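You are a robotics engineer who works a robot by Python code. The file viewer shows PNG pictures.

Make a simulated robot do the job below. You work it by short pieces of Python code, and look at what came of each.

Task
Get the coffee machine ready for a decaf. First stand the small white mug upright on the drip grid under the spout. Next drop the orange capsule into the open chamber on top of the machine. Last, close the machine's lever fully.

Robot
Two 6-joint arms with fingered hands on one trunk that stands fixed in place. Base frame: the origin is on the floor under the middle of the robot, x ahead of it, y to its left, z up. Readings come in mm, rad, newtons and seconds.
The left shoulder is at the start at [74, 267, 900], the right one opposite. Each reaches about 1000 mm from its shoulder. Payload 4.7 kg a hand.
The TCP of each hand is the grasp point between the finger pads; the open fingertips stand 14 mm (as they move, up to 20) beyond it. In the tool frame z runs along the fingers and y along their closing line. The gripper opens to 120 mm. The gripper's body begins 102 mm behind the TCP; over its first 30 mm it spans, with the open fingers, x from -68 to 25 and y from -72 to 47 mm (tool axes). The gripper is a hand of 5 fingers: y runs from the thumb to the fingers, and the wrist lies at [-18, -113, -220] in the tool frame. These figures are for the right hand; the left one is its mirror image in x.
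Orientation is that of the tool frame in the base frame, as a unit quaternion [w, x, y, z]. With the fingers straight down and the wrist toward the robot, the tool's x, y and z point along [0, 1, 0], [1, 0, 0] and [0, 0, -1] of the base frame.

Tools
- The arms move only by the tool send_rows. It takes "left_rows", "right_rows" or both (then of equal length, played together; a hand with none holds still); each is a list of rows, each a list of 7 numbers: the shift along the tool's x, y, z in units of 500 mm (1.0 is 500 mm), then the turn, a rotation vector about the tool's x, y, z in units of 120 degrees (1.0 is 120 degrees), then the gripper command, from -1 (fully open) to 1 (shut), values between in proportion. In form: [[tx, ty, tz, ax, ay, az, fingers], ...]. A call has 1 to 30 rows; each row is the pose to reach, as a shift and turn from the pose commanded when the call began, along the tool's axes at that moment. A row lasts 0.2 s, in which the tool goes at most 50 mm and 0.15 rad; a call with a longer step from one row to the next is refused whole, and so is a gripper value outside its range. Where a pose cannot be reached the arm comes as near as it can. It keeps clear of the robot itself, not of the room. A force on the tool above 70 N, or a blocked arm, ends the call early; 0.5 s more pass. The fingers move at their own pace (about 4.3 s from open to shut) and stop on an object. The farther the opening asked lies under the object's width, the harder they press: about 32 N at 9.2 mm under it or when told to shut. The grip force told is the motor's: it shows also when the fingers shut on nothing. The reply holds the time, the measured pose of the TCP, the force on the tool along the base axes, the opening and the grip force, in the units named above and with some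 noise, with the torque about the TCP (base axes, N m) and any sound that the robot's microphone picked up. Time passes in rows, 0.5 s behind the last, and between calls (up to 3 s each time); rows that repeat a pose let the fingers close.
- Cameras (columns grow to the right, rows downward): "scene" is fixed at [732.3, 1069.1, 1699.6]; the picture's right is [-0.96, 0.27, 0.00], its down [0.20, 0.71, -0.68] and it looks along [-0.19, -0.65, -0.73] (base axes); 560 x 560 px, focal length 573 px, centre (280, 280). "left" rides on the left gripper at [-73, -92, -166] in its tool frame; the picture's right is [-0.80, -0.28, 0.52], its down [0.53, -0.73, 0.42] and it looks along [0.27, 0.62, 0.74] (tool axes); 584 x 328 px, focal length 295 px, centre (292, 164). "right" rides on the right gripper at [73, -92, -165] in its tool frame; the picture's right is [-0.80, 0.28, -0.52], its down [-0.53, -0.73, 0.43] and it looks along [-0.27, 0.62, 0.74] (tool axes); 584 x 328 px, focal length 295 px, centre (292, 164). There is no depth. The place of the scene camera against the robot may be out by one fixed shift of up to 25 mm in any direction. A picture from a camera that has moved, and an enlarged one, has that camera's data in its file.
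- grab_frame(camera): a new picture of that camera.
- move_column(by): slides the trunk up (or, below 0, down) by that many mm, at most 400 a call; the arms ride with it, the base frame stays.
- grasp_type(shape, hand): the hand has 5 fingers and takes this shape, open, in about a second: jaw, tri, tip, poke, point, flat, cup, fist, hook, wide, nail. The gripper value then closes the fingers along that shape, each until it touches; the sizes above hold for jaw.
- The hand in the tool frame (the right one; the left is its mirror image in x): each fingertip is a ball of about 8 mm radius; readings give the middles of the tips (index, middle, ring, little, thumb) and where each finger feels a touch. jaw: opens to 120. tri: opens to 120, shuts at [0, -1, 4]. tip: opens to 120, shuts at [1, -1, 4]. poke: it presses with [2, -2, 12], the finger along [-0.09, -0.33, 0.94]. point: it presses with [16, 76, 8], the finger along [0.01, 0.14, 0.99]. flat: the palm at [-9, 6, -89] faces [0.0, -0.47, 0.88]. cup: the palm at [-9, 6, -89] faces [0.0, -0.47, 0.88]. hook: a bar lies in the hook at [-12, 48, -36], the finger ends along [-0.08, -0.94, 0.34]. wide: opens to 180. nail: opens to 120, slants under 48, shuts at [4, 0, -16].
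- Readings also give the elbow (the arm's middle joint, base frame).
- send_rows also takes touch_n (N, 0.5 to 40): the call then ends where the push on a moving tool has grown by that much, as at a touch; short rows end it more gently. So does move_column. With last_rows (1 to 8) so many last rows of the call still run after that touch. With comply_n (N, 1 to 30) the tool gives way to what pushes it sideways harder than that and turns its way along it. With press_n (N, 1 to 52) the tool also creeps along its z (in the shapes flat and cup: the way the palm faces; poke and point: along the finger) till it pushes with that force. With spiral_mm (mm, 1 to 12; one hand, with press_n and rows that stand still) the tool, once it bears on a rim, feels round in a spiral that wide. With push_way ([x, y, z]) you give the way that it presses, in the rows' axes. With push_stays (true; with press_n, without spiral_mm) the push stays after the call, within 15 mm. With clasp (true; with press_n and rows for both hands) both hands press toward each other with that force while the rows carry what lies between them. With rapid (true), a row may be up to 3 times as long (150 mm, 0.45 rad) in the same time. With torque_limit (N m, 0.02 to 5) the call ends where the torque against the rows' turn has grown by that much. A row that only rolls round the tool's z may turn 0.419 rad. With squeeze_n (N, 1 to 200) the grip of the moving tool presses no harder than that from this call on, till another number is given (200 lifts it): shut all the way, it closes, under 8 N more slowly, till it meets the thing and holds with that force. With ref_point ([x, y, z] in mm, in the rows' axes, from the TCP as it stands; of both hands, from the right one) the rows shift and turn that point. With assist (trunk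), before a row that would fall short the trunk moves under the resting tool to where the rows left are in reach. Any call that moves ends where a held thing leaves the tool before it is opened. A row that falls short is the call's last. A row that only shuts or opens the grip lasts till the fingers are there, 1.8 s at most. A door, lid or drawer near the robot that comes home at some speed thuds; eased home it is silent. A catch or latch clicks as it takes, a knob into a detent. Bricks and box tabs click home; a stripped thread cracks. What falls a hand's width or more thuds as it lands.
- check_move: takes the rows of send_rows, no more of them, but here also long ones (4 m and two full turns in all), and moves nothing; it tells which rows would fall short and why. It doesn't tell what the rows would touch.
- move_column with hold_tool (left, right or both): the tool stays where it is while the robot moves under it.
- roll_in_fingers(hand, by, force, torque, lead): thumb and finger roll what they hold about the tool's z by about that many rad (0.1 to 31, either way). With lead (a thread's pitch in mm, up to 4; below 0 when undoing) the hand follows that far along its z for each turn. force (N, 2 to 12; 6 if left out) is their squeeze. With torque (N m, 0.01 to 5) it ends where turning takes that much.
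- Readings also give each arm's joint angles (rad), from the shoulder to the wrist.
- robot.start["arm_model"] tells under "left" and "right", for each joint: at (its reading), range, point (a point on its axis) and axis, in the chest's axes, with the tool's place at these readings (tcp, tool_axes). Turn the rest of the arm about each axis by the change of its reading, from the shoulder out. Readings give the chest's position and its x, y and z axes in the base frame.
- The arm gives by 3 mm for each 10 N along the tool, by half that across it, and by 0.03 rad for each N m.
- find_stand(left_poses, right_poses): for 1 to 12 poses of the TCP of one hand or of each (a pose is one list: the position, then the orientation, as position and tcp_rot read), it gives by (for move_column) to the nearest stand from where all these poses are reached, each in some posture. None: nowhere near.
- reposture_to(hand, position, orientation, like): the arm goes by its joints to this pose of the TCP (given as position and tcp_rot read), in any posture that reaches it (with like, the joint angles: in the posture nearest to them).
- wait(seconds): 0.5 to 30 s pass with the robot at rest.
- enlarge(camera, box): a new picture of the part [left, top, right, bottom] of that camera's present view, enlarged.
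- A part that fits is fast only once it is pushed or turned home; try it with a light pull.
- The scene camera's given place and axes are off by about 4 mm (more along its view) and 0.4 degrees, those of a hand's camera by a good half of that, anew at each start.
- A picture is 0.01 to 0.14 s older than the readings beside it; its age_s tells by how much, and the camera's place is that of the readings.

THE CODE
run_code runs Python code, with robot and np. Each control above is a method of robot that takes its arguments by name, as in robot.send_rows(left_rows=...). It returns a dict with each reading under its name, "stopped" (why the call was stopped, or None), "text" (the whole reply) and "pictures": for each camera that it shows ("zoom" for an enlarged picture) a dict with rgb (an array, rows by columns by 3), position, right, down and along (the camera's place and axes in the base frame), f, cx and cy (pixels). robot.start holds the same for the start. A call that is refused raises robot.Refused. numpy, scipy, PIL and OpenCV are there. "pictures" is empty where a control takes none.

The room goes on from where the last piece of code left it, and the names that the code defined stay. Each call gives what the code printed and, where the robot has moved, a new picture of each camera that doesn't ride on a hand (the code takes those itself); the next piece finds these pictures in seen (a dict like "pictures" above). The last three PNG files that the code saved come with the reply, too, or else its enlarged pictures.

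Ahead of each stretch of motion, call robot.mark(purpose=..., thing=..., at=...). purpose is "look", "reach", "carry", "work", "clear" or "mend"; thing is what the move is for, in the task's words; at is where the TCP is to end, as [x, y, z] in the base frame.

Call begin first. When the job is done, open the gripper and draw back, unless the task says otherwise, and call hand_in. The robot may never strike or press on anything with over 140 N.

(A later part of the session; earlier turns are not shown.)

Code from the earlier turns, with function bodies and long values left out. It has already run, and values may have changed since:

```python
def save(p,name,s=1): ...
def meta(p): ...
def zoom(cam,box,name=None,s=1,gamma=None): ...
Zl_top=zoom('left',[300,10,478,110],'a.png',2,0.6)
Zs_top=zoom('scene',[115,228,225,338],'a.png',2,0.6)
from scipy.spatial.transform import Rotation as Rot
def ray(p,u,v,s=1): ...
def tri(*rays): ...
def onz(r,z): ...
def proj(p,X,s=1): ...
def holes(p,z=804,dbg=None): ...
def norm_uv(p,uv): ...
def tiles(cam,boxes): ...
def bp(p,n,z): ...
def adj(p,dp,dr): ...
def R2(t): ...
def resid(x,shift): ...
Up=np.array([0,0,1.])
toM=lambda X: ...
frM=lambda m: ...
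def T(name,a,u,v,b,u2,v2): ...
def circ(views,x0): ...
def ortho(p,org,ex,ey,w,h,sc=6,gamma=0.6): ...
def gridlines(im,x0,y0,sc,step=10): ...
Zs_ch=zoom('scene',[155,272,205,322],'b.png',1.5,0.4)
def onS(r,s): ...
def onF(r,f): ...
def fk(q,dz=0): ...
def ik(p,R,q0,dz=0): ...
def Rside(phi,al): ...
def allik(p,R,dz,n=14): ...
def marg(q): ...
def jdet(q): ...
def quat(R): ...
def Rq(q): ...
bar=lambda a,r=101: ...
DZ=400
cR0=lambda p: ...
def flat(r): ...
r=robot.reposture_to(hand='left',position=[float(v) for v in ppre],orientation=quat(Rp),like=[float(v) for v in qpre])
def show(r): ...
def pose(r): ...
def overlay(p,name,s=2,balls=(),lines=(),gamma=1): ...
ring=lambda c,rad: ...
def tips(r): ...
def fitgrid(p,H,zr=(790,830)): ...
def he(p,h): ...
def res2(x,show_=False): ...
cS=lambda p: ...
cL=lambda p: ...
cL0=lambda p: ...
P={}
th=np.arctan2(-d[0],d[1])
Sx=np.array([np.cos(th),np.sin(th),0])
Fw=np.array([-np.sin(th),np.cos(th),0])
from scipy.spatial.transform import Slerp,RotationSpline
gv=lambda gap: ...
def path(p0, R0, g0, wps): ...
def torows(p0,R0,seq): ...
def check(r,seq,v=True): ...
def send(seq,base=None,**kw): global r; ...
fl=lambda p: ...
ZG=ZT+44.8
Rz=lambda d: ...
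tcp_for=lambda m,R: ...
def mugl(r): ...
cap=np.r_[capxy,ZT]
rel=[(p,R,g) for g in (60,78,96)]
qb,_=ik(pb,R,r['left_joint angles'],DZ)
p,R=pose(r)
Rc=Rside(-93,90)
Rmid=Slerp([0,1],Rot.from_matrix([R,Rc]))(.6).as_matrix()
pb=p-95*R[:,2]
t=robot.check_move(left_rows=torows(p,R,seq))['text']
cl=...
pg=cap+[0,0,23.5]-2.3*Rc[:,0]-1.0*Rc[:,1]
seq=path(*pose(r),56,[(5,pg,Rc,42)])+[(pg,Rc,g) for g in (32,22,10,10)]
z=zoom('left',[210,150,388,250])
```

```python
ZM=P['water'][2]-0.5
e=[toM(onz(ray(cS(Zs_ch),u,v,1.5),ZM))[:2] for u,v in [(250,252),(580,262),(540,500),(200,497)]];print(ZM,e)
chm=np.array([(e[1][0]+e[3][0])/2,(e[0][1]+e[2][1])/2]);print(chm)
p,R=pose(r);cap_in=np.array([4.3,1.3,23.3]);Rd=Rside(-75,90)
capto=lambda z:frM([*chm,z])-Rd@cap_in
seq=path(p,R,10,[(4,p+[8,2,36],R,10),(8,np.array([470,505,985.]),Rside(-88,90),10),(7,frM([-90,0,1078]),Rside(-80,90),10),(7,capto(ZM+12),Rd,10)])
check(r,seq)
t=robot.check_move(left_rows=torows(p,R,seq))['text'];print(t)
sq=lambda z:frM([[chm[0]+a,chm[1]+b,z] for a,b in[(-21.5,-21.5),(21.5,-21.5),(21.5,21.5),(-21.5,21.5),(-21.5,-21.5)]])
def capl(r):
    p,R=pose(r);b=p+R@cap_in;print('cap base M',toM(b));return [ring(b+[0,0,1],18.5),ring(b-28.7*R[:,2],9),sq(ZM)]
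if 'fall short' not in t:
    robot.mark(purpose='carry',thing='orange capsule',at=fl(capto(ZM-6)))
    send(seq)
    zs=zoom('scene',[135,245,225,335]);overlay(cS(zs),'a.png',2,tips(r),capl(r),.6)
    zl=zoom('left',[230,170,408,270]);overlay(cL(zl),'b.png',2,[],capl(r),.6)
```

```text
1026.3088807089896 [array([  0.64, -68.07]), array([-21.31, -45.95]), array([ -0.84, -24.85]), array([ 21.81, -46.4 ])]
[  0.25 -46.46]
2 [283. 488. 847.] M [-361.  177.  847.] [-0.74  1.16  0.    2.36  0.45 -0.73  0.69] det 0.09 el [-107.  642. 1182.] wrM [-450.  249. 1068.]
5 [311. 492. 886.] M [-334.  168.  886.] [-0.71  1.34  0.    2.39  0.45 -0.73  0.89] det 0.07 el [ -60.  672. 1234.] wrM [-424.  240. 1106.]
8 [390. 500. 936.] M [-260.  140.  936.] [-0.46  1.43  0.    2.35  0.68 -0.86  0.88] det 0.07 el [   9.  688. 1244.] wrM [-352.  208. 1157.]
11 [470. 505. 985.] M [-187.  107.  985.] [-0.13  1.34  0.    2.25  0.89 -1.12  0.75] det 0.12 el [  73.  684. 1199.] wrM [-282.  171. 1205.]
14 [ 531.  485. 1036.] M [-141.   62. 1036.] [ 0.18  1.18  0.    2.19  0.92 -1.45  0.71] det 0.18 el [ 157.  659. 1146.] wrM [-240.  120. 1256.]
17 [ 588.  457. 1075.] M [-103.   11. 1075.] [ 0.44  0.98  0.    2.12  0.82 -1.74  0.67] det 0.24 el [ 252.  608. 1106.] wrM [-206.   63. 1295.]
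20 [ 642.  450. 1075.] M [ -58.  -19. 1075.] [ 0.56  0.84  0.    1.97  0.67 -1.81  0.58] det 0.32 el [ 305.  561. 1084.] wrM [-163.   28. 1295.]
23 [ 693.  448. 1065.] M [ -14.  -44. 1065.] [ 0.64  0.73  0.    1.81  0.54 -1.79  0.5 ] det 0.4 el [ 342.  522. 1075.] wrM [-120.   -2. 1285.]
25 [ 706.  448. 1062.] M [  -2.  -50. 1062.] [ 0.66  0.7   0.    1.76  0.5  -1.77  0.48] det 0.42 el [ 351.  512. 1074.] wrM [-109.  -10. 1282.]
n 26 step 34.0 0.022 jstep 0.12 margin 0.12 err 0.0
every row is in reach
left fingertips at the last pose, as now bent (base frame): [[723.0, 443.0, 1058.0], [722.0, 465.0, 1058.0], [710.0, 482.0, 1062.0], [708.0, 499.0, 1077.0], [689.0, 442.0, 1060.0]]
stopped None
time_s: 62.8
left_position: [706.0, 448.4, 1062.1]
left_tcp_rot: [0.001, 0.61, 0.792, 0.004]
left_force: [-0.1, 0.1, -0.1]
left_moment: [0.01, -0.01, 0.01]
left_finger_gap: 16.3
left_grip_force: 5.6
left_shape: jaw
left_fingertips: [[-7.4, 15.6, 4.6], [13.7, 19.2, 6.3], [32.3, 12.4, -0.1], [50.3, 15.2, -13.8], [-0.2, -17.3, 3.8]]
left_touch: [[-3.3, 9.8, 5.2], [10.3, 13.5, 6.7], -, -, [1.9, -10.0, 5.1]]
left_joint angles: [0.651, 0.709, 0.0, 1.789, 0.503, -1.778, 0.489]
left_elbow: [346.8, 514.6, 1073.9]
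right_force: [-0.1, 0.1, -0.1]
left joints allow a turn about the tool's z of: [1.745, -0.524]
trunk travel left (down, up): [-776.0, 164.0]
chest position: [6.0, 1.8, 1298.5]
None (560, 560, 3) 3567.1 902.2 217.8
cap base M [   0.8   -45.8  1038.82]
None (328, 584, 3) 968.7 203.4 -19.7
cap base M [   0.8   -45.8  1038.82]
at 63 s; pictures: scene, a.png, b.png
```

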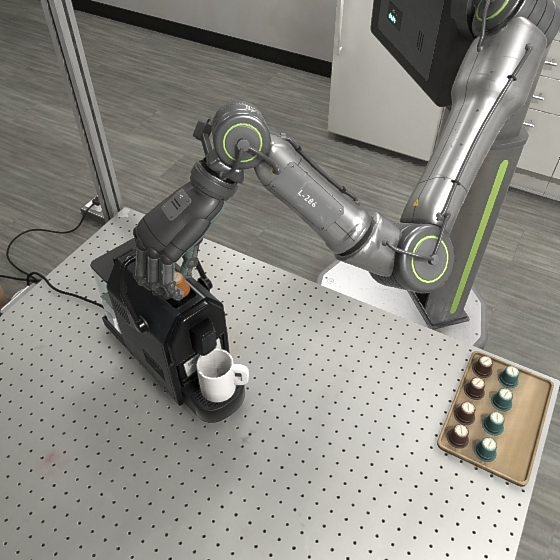

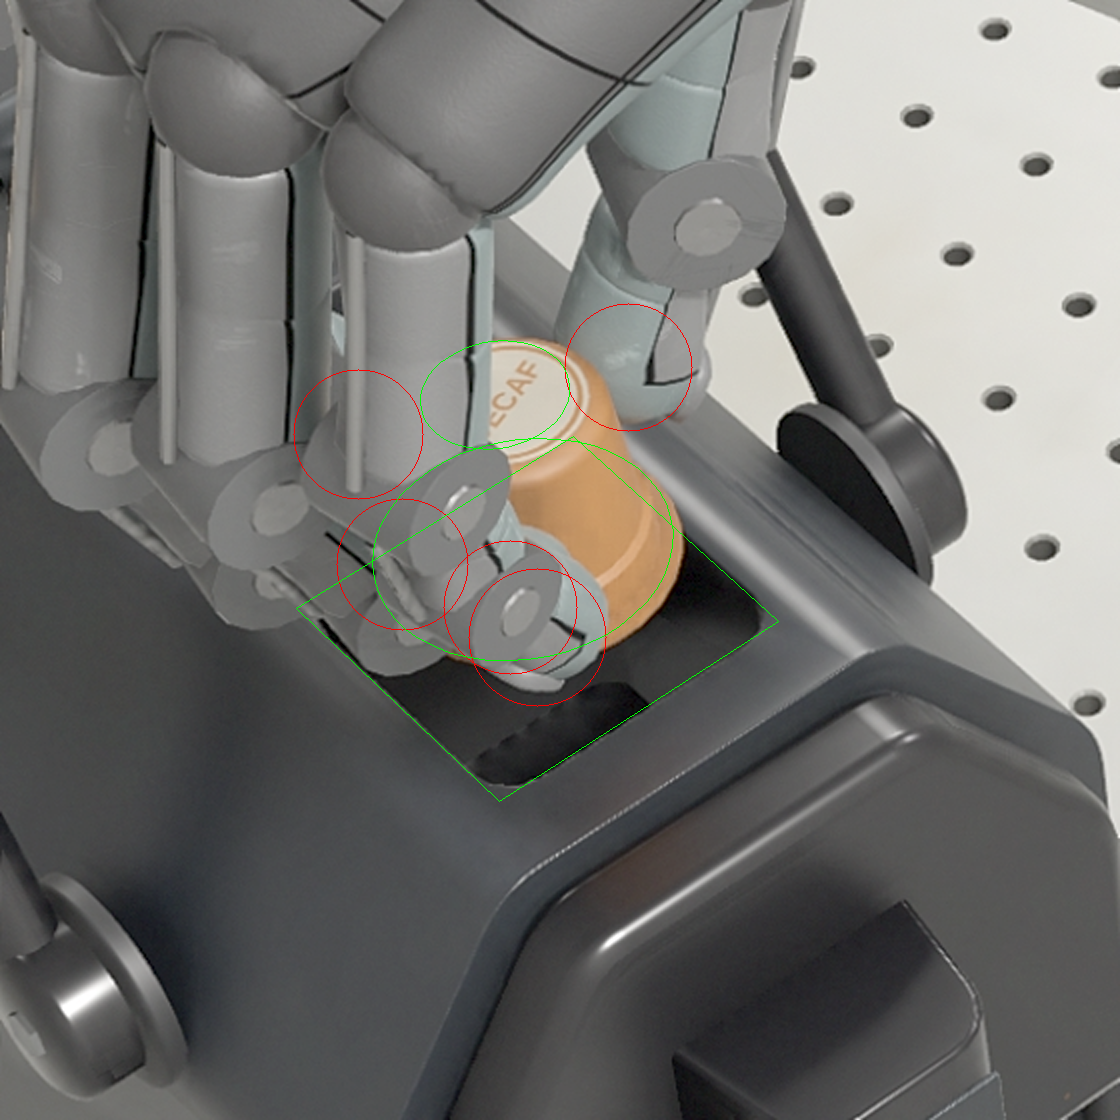

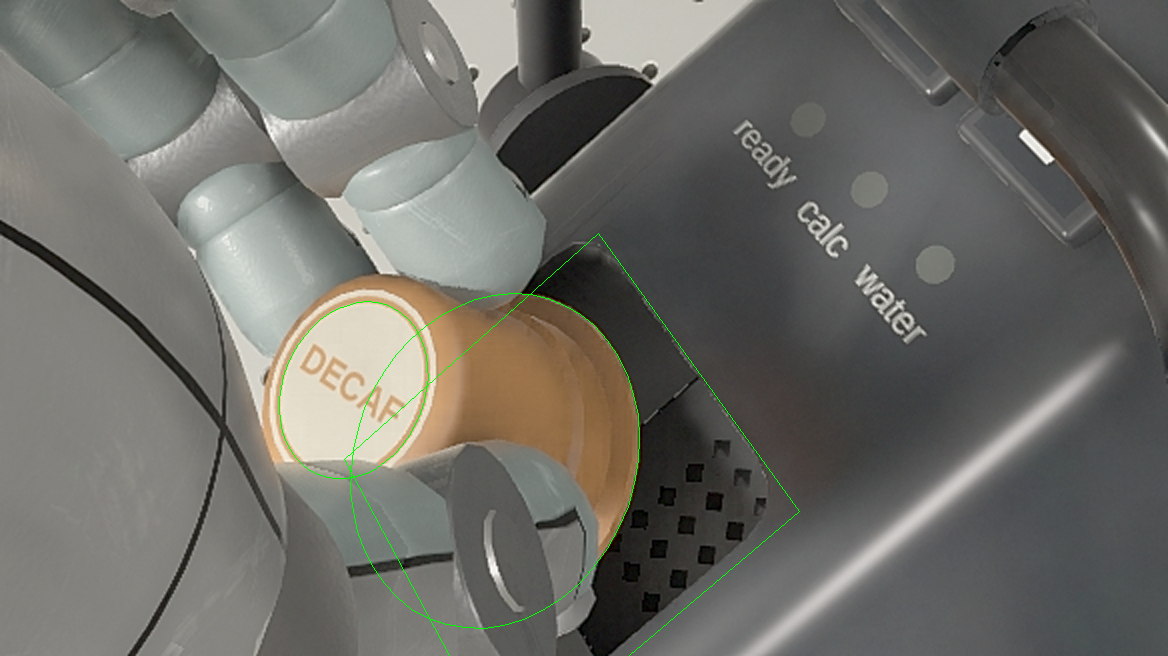

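```python
p,R=pose(r);d=0.2*Sx-1.2*Fw
seq=[(p+d*min(1,k/2)+[0,0,-18.5*k/5],R,10) for k in range(1,6)]
send(seq,touch_n=3)
zs=zoom('scene',[135,245,225,335]);overlay(cS(zs),'a.png',2,[],capl(r),.6)
zl=zoom('left',[230,170,408,270]);overlay(cL(zl),'b.png',2,[],capl(r),.6)
L4=robot.grab_frame(camera='left')['pictures']['left']
bl=T('sleeve l',Zl_top,340,116,Zs_top,190,305);br=T('sleeve r',Zl_top,545,141,Zs_top,485,138)
for s_ in (70,71,72,73): print(s_,onS(ray(cS(Zs_top),224,1018,2),s_),onS(ray(cL0(Zl_top),703,641,2),-s_))
overlay(cL(L4),'c.png',2,[(bl,6.3),(br,6.3)],[],.6)
```

```text
stopped None
time_s: 64.3
left_position: [707.9, 447.1, 1043.1]
left_tcp_rot: [-0.002, 0.61, 0.792, 0.002]
left_force: [-0.9, 0.3, -0.2]
left_moment: [-0.01, -0.02, -0.03]
left_finger_gap: 16.5
left_grip_force: 5.3
left_shape: jaw
left_fingertips: [[-7.7, 15.3, 4.2], [13.7, 19.2, 6.3], [32.3, 12.4, -0.1], [50.3, 15.2, -13.8], [-0.2, -17.3, 3.8]]
left_touch: [[-3.3, 10.3, 5.0], [10.9, 14.0, 5.8], -, -, [1.9, -10.0, 5.0]]
left_joint angles: [0.63, 0.686, 0.0, 1.778, 0.476, -1.759, 0.475]
left_elbow: [342.4, 506.0, 1062.5]
right_force: [0.4, -0.2, 0.9]
left joints allow a turn about the tool's z of: [1.92, -0.524]
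trunk travel left (down, up): [-776.0, 164.0]
chest position: [6.0, 1.8, 1298.4]
None (560, 560, 3) 3567.1 902.2 217.8
cap base M [   1.77  -47.73 1019.83]
None (328, 584, 3) 968.7 203.4 -19.7
cap base M [   1.77  -47.73 1019.83]
sleeve l [ 760.61  404.84 1076.29] [  27.49 -113.3  1076.29] [0.0, 0.0]
sleeve r [ 712.66  379.   1074.87] [ -26.96 -114.7  1074.87] [0.1, 0.1]
70 [ 70.   -71.18 979.  ] [-70.   -66.84 982.87]
71 [ 71.   -68.62 982.29] [-71.   -66.01 984.52]
72 [ 72.   -66.05 985.58] [-72.   -65.18 986.17]
73 [ 73.   -63.48 988.88] [-73.   -64.35 987.83]
at 64 s; pictures: scene, a.png, b.png, c.png
```

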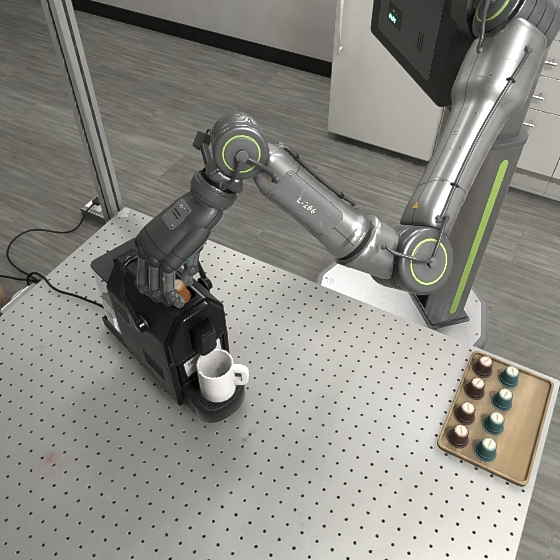

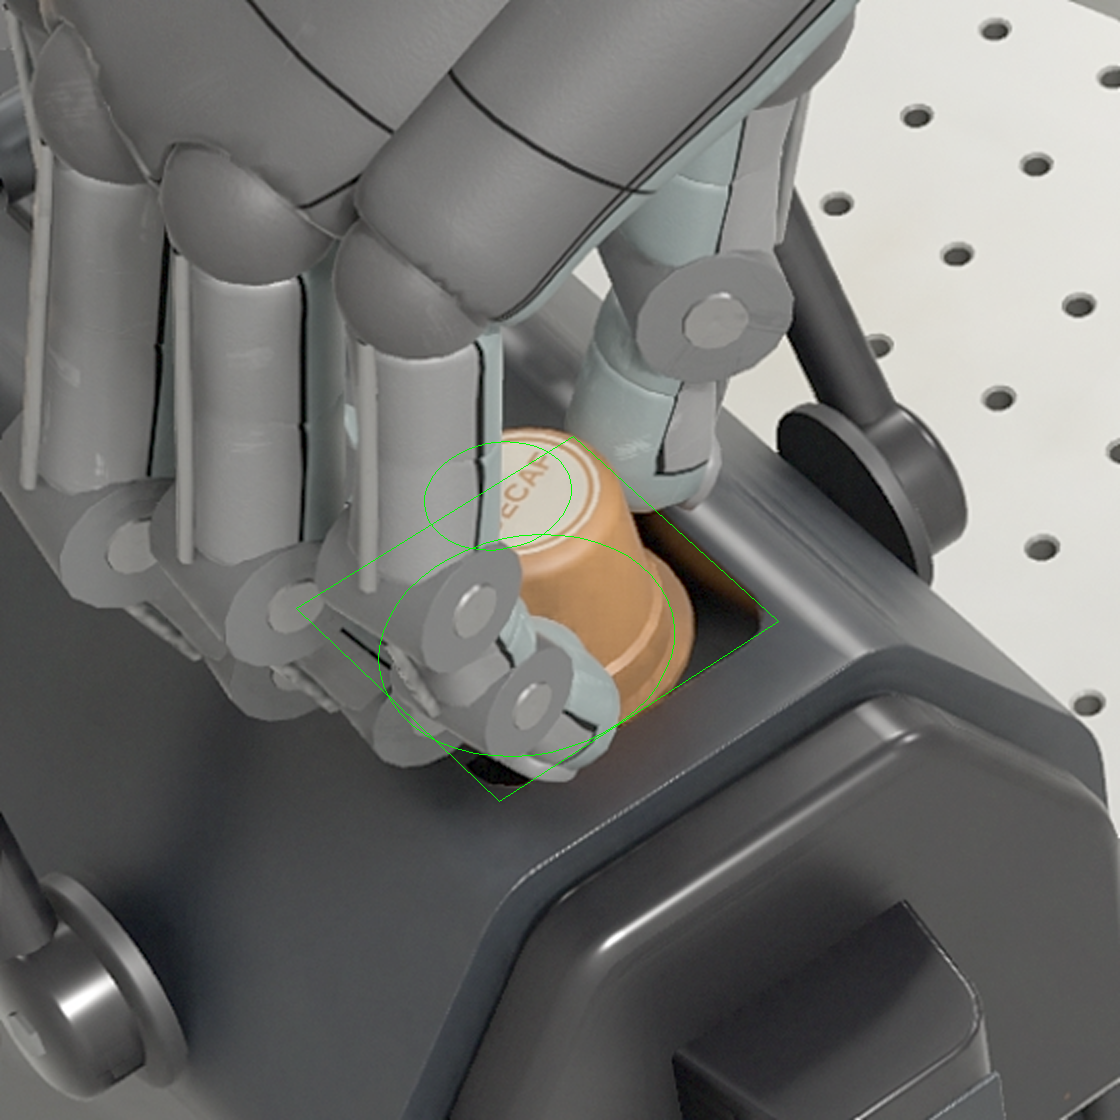

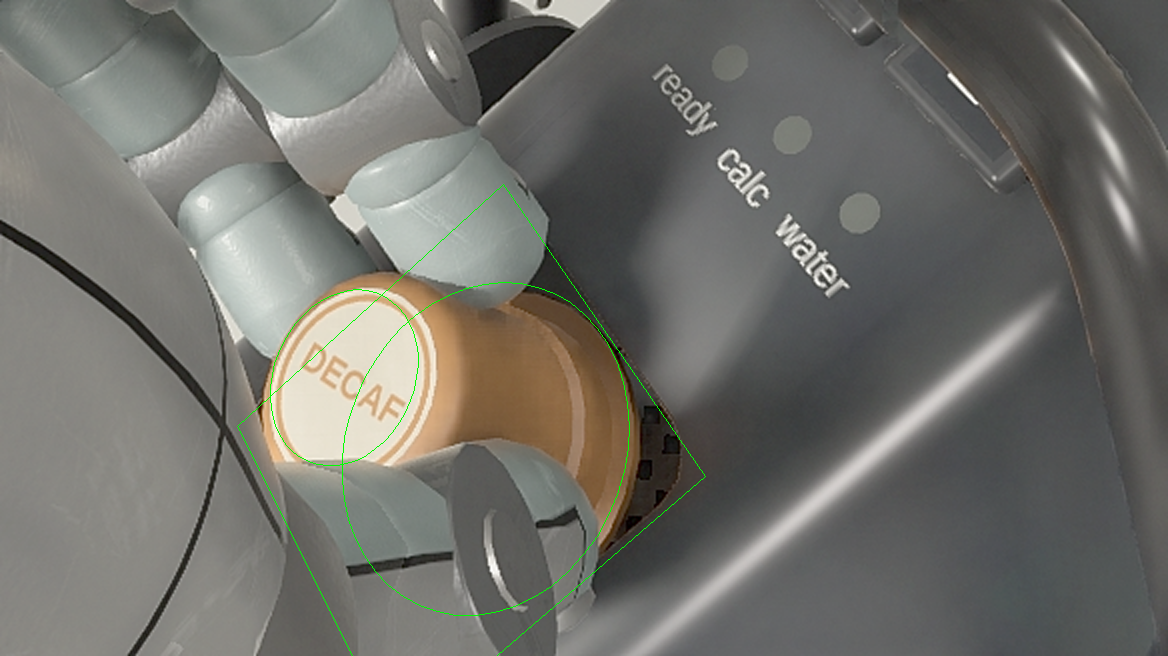

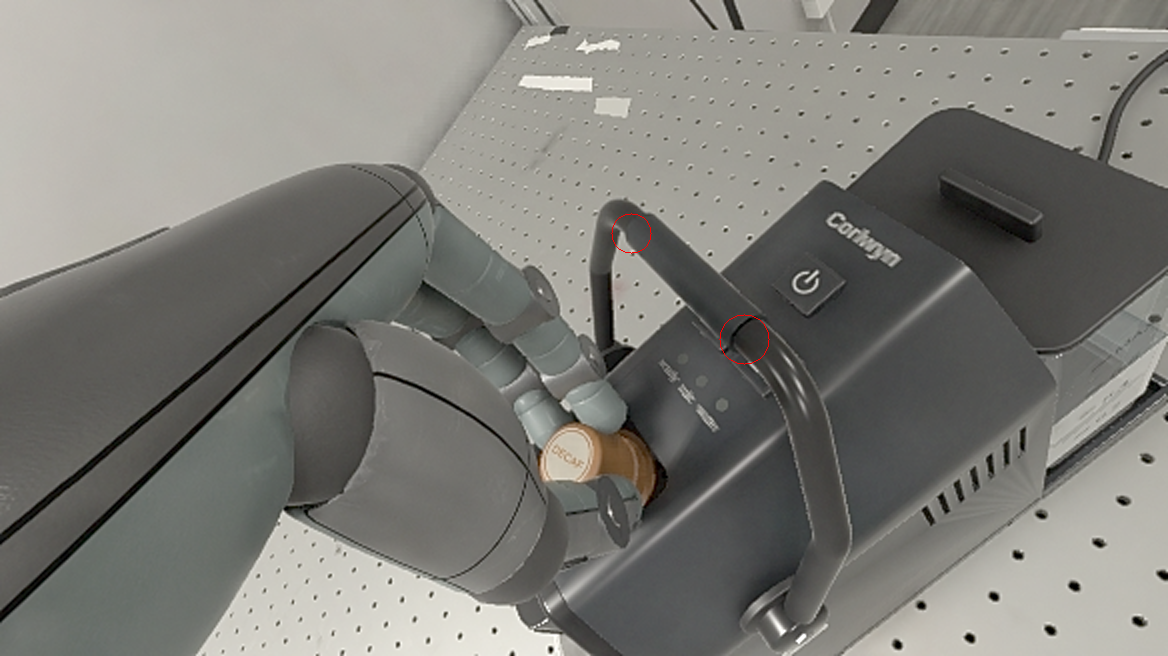

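```python
piv=frM([0,-65.3,986]);RL=102.
PH=np.degrees(th)-180
p,R=pose(r)
seq=[(p,R,g) for g in (26,40)]+path(p,R,40,[(6,p+[0,0,56],Rside(-90,90),56),(7,frM([-7,-78,1114]),Rside(-136,90),70),(4,frM([-10,-94,1102]),Rside(PH,90),70),(4,frM([-10,-93,1077]),Rside(PH,90),70)])
check(r,seq)
b0=toM(bar(-28.7,RL))
tt=np.array([[-7,44,5],[13,45,5],[33,45,0],[51,46,-16],[-12,58,-30],[13,70,-25],[0,-44,3]])
print([round(min(np.linalg.norm(toM(a+b@t)[1:]-b0[1:]) for t in tt)-15) for a,b,g in seq])
t=robot.check_move(left_rows=torows(p,R,seq))['text'];print(t)
if 'fall short' not in t:
    robot.mark(purpose='reach',thing="machine's lever",at=fl(seq[-1][0]))
    send(seq,squeeze_n=200)
    zs=zoom('scene',[105,215,235,345]);overlay(cS(zs),'a.png',2,tips(r),[sq(ZM)],.6)
    L4=robot.grab_frame(camera='left')['pictures']['left']
    overlay(cL(L4),'c.png',2,tips(r)+[(bar(-28.7,RL)+27*Sx,6.3),(bar(-28.7,RL)-27*Sx,6.3)],[],.6)
```

```text
2 [ 708.  447. 1047.] M [  -0.  -52. 1047.] [ 0.64  0.69  0.    1.75  0.49 -1.74  0.46] det 0.43 el [ 346.  509. 1065.] wrM [-108.  -11. 1267.]
5 [ 708.  447. 1081.] M [  -0.  -52. 1081.] [ 0.68  0.75  0.    1.74  0.63 -1.74  0.38] det 0.42 el [ 353.  526. 1092.] wrM [-101.    3. 1302.]
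8 [ 708.  446. 1103.] M [  -1.  -53. 1103.] [ 0.71  0.81  0.    1.7   0.8  -1.69  0.22] det 0.43 el [ 353.  542. 1114.] wrM [ -88.   22. 1323.]
11 [ 711.  435. 1111.] M [  -4.  -64. 1111.] [ 0.75  0.84  0.    1.59  1.04 -1.65 -0.12] det 0.46 el [ 360.  547. 1132.] wrM [ -59.   37. 1331.]
14 [ 714.  421. 1114.] M [  -7.  -78. 1114.] [ 0.81  0.81  0.    1.43  1.21 -1.7  -0.49] det 0.49 el [ 381.  534. 1145.] wrM [ -23.   36. 1334.]
17 [ 718.  407. 1106.] M [ -10.  -92. 1106.] [ 0.87  0.77  0.    1.3   1.28 -1.79 -0.76] det 0.51 el [ 402.  513. 1152.] wrM [   5.   22. 1326.]
20 [ 718.  406. 1087.] M [ -10.  -93. 1087.] [ 0.85  0.75  0.    1.28  1.27 -1.78 -0.81] det 0.52 el [ 400.  510. 1143.] wrM [   8.   20. 1308.]
22 [ 718.  406. 1077.] M [ -10.  -93. 1077.] [ 0.84  0.74  0.    1.28  1.27 -1.77 -0.83] det 0.52 el [ 397.  509. 1137.] wrM [   8.   20. 1297.]
n 23 step 13.0 0.134 jstep 0.13 margin 0.21 err 0.0
[24, 24, 23, 23, 26, 26, 25, 26, 24, 22, 19, 17, 17, 18, 19, 19, 19, 19, 17, 13, 9, 8, 8]
every row is in reach
left fingertips at the last pose, as now bent (base frame): [[716.0, 388.0, 1074.0], [737.0, 393.0, 1073.0], [751.0, 409.0, 1078.0], [769.0, 414.0, 1092.0], [709.0, 420.0, 1074.0]]
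stopped None
time_s: 70.9
left_position: [717.8, 403.6, 1078.8]
left_tcp_rot: [0.001, 0.972, 0.237, 0.001]
left_force: [0.7, 0.2, 0.7]
left_moment: [-0.02, -0.02, 0.03]
left_finger_gap: 68.7
left_grip_force: 0.2
left_shape: jaw
left_fingertips: [[-7.3, 43.4, 4.9], [12.6, 43.0, 4.3], [33.2, 44.2, 1.1], [50.1, 47.8, -14.0], [0.3, -44.2, 3.2]]
left_joint angles: [0.833, 0.75, 0.0, 1.323, 1.276, -1.763, -0.792]
left_elbow: [393.8, 511.5, 1132.9]
right_force: [0.6, 0.0, 0.0]
left joints allow a turn about the tool's z of: [0.349, -1.571]
trunk travel left (down, up): [-776.0, 164.0]
chest position: [6.3, 1.8, 1298.4]
None (560, 560, 3) 2469.5 753.8 280.0
at 71 s; pictures: scene, a.png, c.png
```

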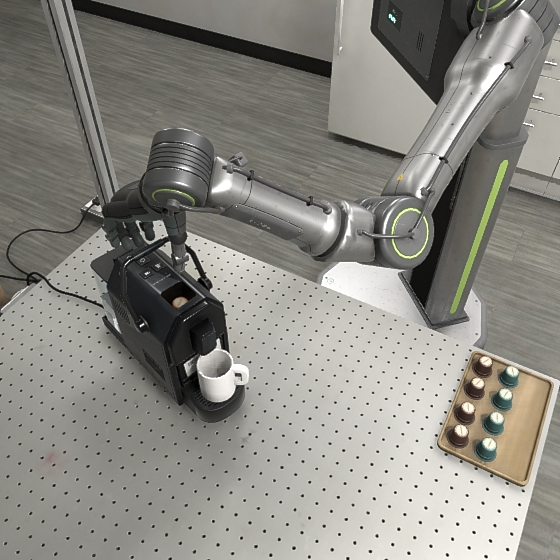

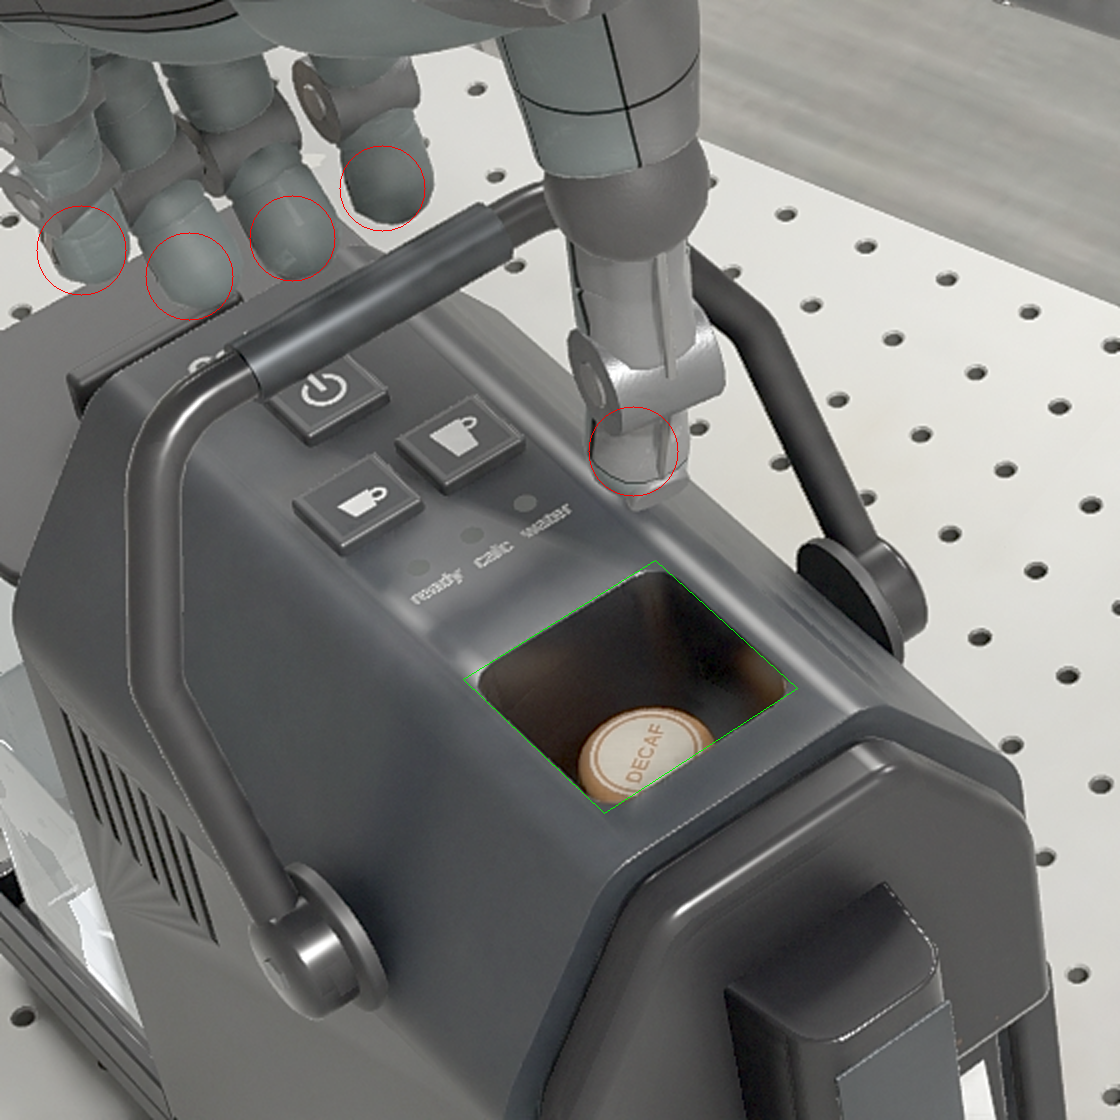

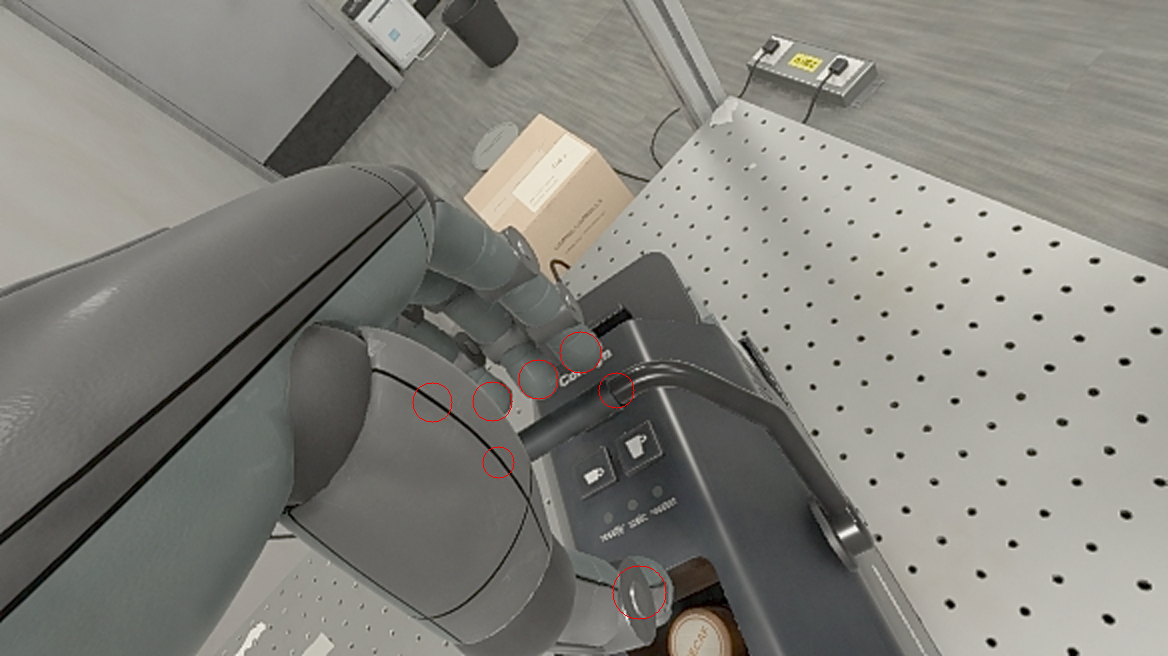

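```python
print('capsule top',toM(tri(ray(cS(zs),645,752,2),ray(cL(L4),698,637,2))[0]))
tip0=np.array([3,43.2,4.6])
def levpose(a):
    al=np.interp(a,[-20,85],[90,60]);R=Rside(PH,al);ar=np.radians(a)
    tan=np.cos(ar)*Fw-np.sin(ar)*Up
    c=bar(a,RL+np.interp(a,[10,70],[-2,0]))-14.3*tan-7*Sx
    return c-R@tip0,R,70
As=[-30.5,-28,-25,-21]+list(np.linspace(-16,70,18))+[74,78,81,84,87,90]
seq=[levpose(a) for a in As]
check(r,seq)
t=robot.check_move(left_rows=torows(*pose(r),seq))['text'];print(t)
def levlook():
    global zs,L4
    p,R=pose(r);m=toM(p+R@tip0)-toM(piv);a=np.degrees(np.arctan2(m[1],m[2]))+8;print('tip rel',m,'R',np.hypot(m[1],m[2]),'lever angle if touching',a)
    B=[(bar(a,RL)+27*Sx,6.3),(bar(a,RL)-27*Sx,6.3)]
    zs=zoom('scene',[115,255,265,405]);overlay(cS(zs),'a.png',2,B,[sq(ZM)],.6)
    L4=robot.grab_frame(camera='left')['pictures']['left'];overlay(cL(L4),'c.png',2,B,[],.6)
if 'fall short' not in t:
    robot.mark(purpose='work',thing="machine's lever",at=fl(seq[-1][0]))
    send(seq,touch_n=12);levlook()
```

```text
capsule top [   0.89  -45.8  1008.73]
2 [ 711.  420. 1075.] M [ -10.  -77. 1075.] [ 0.82  0.77  0.    1.29  1.29 -1.76 -0.84] det 0.51 el [ 389.  520. 1137.] wrM [   8.   36. 1295.]
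5 [ 701.  440. 1086.] M [ -10.  -55. 1086.] [ 0.84  0.81  0.    1.24  1.35 -1.8  -0.85] det 0.5 el [ 386.  531. 1151.] wrM [  18.   58. 1305.]
8 [ 690.  463. 1092.] M [  -9.  -29. 1092.] [ 0.86  0.84  0.    1.15  1.39 -1.85 -0.87] det 0.48 el [ 386.  540. 1166.] wrM [  35.   84. 1308.]
11 [ 678.  487. 1090.] M [  -9.   -2. 1090.] [ 0.88  0.87  0.    1.04  1.42 -1.9  -0.91] det 0.45 el [ 386.  545. 1178.] wrM [  51.  111. 1303.]
14 [ 667.  510. 1082.] M [  -9.   23. 1082.] [ 0.9   0.88  0.    0.91  1.42 -1.95 -0.97] det 0.41 el [ 388.  548. 1188.] wrM [  68.  137. 1290.]
17 [ 657.  531. 1068.] M [  -8.   46. 1068.] [ 0.93  0.88  0.    0.75  1.39 -2.   -1.05] det 0.34 el [ 394.  545. 1198.] wrM [  84.  159. 1269.]
20 [ 649.  547. 1048.] M [  -8.   64. 1048.] [ 0.97  0.88  0.    0.57  1.33 -2.01 -1.16] det 0.25 el [ 403.  540. 1208.] wrM [  95.  179. 1241.]
23 [ 644.  557. 1027.] M [  -7.   75. 1027.] [ 1.13  0.86  0.    0.17  1.13 -1.99 -1.4 ] det 0.0 el [ 434.  516. 1257.] wrM [ 106.  188. 1215.]
26 [ 643.  561. 1011.] M [  -7.   79. 1011.] [ 1.11  0.85  0.    0.17  1.14 -1.98 -1.4 ] det 0.0 el [ 431.  517. 1248.] wrM [ 104.  192. 1199.]
27 [ 642.  561. 1006.] M [  -7.   80. 1006.] [ 1.1   0.85  0.    0.17  1.14 -1.97 -1.4 ] det -0.0 el [ 431.  517. 1245.] wrM [ 103.  192. 1194.]
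n 28 step 13.6 0.025 jstep 0.31 margin 0.0 err 10.9
left hand would fall short: row 21, 22, 23, 24, 25, 26, 27, 28 (row 21: joint 5 at its end (1 is at the shoulder); short by 8.0 mm and 0.035 rad; no clear posture reaches the last pose from here; it does with the tool turned by [0.454, -0.192, -0.192] rad about the base axes; with assist the robot looks for a place from which the rows are in reach)
left fingertips at the last pose, as now bent (base frame): [[654.0, 521.0, 1004.0], [669.0, 529.0, 995.0], [687.0, 536.0, 988.0], [708.0, 544.0, 993.0], [621.0, 602.0, 1002.0]]
at 71 s; pictures: scene
```

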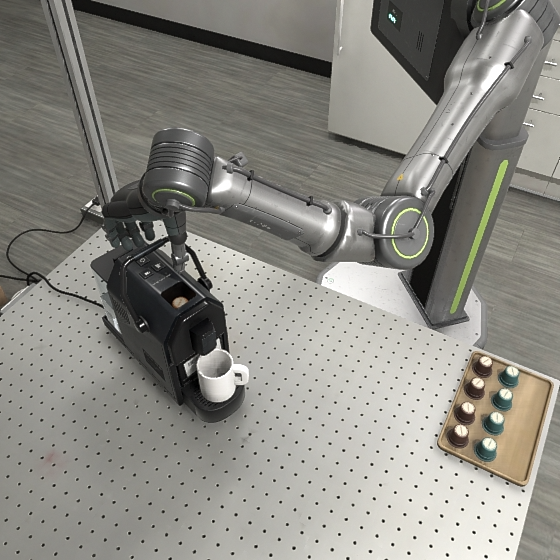

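```python
def levpose(a):
    be=np.interp(a,[-20,80],[0,25]);R=Rot.from_rotvec(-Sx*np.radians(be)).as_matrix()@Rside(PH,90);ar=np.radians(a)
    tan=np.cos(ar)*Fw-np.sin(ar)*Up
    c=bar(a,RL+np.interp(a,[10,70],[-2,0]))-14.3*tan-7*Sx
    return c-R@tip0,R,70
seq=[levpose(a) for a in As]
check(r,seq)
for a in(-28,20,60,90): p,R,_=levpose(a);print(a,'bar',toM(bar(a,RL)).round(),[toM(p+R@np.array(t)).round() for t in r['left_fingertips']])
t=robot.check_move(left_rows=torows(*pose(r),seq))['text'];print(t)
if 'fall short' not in t:
    robot.mark(purpose='work',thing="machine's lever",at=fl(seq[-1][0]))
    send(seq,touch_n=12);levlook()
```

```text
2 [ 711.  420. 1075.] M [ -10.  -77. 1075.] [ 0.82  0.77  0.    1.29  1.29 -1.76 -0.84] det 0.51 el [ 389.  520. 1137.] wrM [   8.   36. 1295.]
5 [ 701.  440. 1084.] M [ -10.  -55. 1084.] [ 0.8   0.83  0.    1.29  1.38 -1.74 -0.85] det 0.5 el [ 374.  541. 1144.] wrM [   8.   67. 1300.]
8 [ 689.  463. 1087.] M [ -10.  -29. 1087.] [ 0.75  0.9   0.    1.28  1.5  -1.68 -0.9 ] det 0.48 el [ 351.  565. 1148.] wrM [   8.  107. 1294.]
11 [ 677.  487. 1083.] M [ -10.   -2. 1083.] [ 0.69  0.95  0.    1.26  1.61 -1.63 -0.96] det 0.47 el [ 328.  585. 1150.] wrM [   8.  147. 1280.]
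14 [ 665.  510. 1071.] M [ -10.   23. 1071.] [ 0.64  1.    0.    1.22  1.71 -1.58 -1.05] det 0.45 el [ 306.  600. 1149.] wrM [   8.  185. 1259.]
17 [ 655.  530. 1054.] M [ -10.   45. 1054.] [ 0.58  1.02  0.    1.16  1.81 -1.54 -1.15] det 0.44 el [ 288.  609. 1145.] wrM [   8.  220. 1230.]
20 [ 648.  545. 1031.] M [ -10.   63. 1031.] [ 0.54  1.02  0.    1.09  1.89 -1.52 -1.26] det 0.43 el [ 275.  612. 1137.] wrM [   8.  248. 1195.]
23 [ 643.  554. 1007.] M [ -10.   73. 1007.] [ 0.51  1.01  0.    1.01  1.94 -1.52 -1.35] det 0.43 el [ 270.  610. 1127.] wrM [   8.  267. 1161.]
26 [641. 558. 992.] M [-10.  77. 992.] [ 0.51  0.99  0.    0.98  1.95 -1.52 -1.4 ] det 0.42 el [ 270.  607. 1122.] wrM [   8.  273. 1143.]
27 [641. 558. 986.] M [-10.  78. 986.] [ 0.5   0.99  0.    0.97  1.94 -1.52 -1.41] det 0.42 el [ 270.  606. 1120.] wrM [   8.  274. 1138.]
n 28 step 13.6 0.022 jstep 0.05 margin 0.24 err 0.0
-28 bar [   0. -113. 1076.] [array([ -17., -125., 1067.]), array([   3., -125., 1068.]), array([  23., -126., 1071.]), array([  40., -129., 1086.]), array([ -10.,  -37., 1069.])]
20 bar [   0.  -30. 1082.] [array([ -17.,  -45., 1085.]), array([   3.,  -44., 1085.]), array([  23.,  -45., 1089.]), array([  40.,  -46., 1104.]), array([ -10.,   42., 1071.])]
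60 bar [   0.   23. 1037.] [array([ -17.,   15., 1049.]), array([   3.,   16., 1049.]), array([  23.,   16., 1053.]), array([  40.,   18., 1068.]), array([ -10.,   98., 1021.])]
90 bar [  0.  37. 986.] [array([ -17.,   36., 1000.]), array([   3.,   37., 1000.]), array([  23.,   37., 1004.]), array([  40.,   40., 1019.]), array([-10., 117., 965.])]
every row is in reach
left fingertips at the last pose, as now bent (base frame): [[653.0, 520.0, 999.0], [671.0, 529.0, 999.0], [688.0, 539.0, 1004.0], [702.0, 549.0, 1018.0], [624.0, 594.0, 964.0]]
stopped stopped in row 23 (left hand): the force on the tool changed by as much as was asked; the commanded pose now lies on the row's line, as far along as the tool got
time_s: 79.5
left_position: [649.0, 544.3, 1032.5]
left_tcp_rot: [0.199, 0.953, 0.222, 0.047]
left_force: [2.9, -6.1, 5.8]
left_moment: [-0.14, -0.11, -0.01]
left_finger_gap: 70.5
left_grip_force: 0.0
left_shape: jaw
left_fingertips: [[-6.8, 44.4, 4.9], [13.1, 45.1, 5.2], [32.9, 44.0, -0.2], [50.1, 47.8, -14.0], [0.3, -44.2, 3.2]]
left_touch: [[-5.7, 38.8, 8.7], [13.1, 39.2, 8.6], -, -, -]
left_joint angles: [0.529, 1.026, 0.0, 1.08, 1.936, -1.518, -1.281]
left_elbow: [269.2, 611.6, 1138.9]
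right_force: [-0.3, -0.5, -0.2]
left joints allow a turn about the tool's z of: [0.524, -2.443]
trunk travel left (down, up): [-776.0, 164.0]
chest position: [5.6, 1.2, 1299.4]
stopped in row 23 (left hand): the force on the tool changed by as much as was asked; the commanded pose now lies on the row's line, as far along as the tool got
tip rel [-6.55 85.38 59.59] R 104.11519095876588 lever angle if touching 63.087532227298
None (560, 560, 3) 2140.3 616.0 93.3
at 80 s; pictures: scene, a.png, c.png
```

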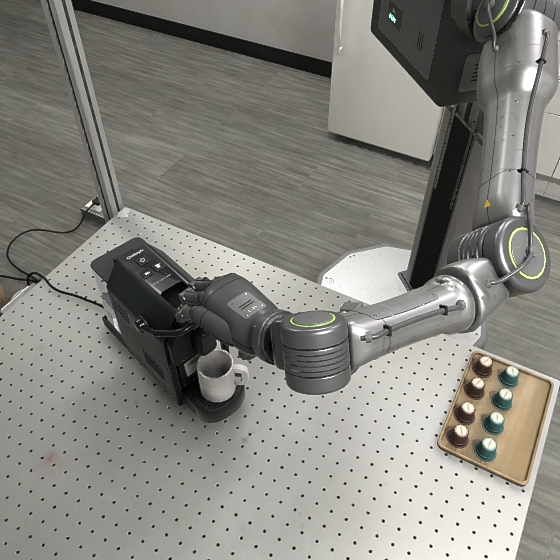

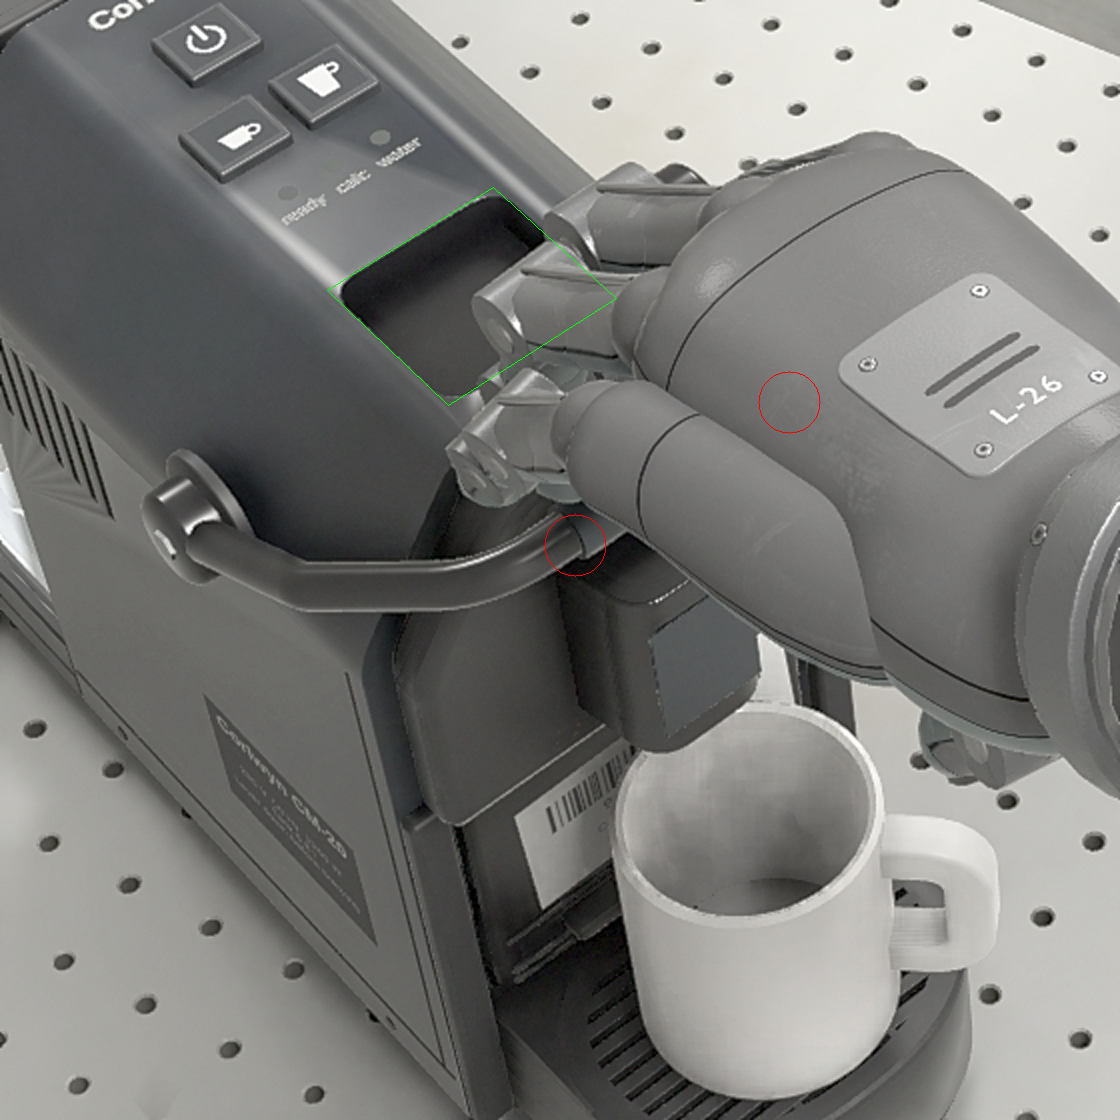

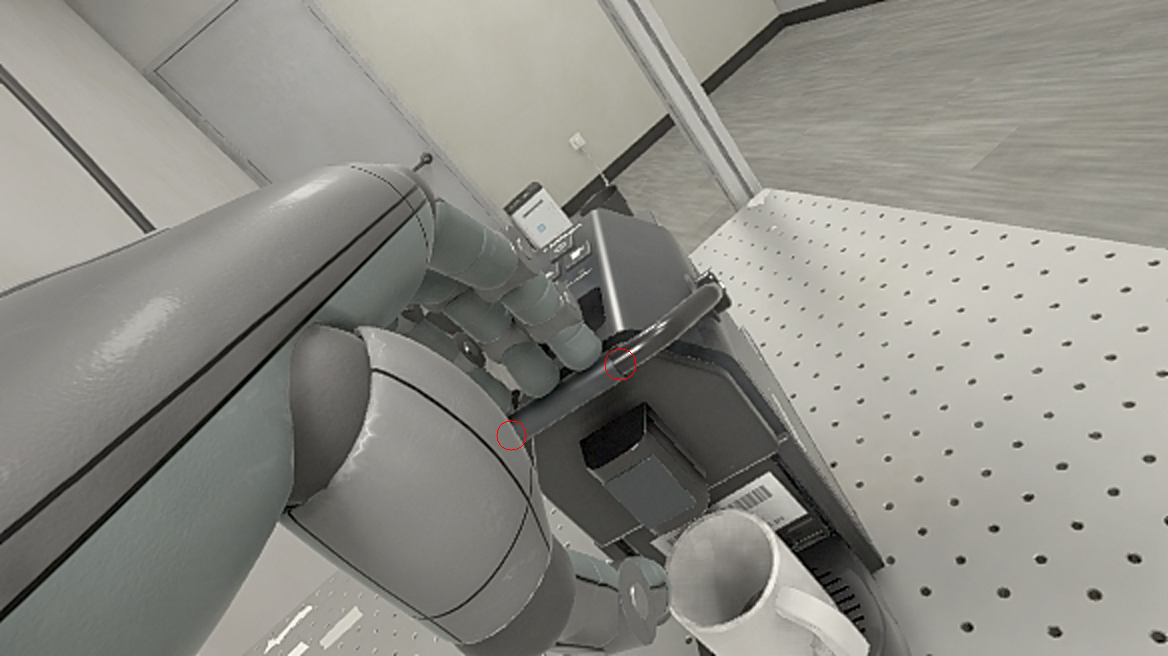

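```python
RL=103.5
seq=[levpose(a) for a in np.arange(65,93,1.5)]
robot.mark(purpose='work',thing="machine's lever",at=fl(seq[-1][0]))
send(seq,touch_n=24);levlook()
```

```text
stopped None
time_s: 84.0
left_position: [634.3, 569.3, 988.5]
left_tcp_rot: [0.214, 0.947, 0.232, 0.056]
left_force: [-7.7, 15.6, 15.3]
left_moment: [-1.02, -0.77, 0.21]
left_finger_gap: 71.2
left_grip_force: 0.1
left_shape: jaw
left_fingertips: [[-6.9, 47.3, 4.6], [12.3, 43.4, 5.5], [32.9, 44.0, -0.2], [50.1, 47.8, -14.0], [0.3, -44.2, 3.2]]
left_touch: [[-8.2, 56.8, 1.8], [13.1, 58.3, 0.2], -, -, -]
left_joint angles: [0.48, 1.012, 0.0, 0.986, 1.976, -1.506, -1.414]
left_elbow: [257.0, 611.9, 1124.0]
right_force: [0.6, 0.4, -0.5]
left joints allow a turn about the tool's z of: [0.524, -2.793]
trunk travel left (down, up): [-776.0, 164.0]
chest position: [2.3, 4.8, 1298.5]
tip rel [ -7.47 114.86  17.01] R 116.11722635156275 lever angle if touching 89.5759602079922
None (560, 560, 3) 2140.3 616.0 93.3
at 84 s; pictures: scene, a.png, c.png
```

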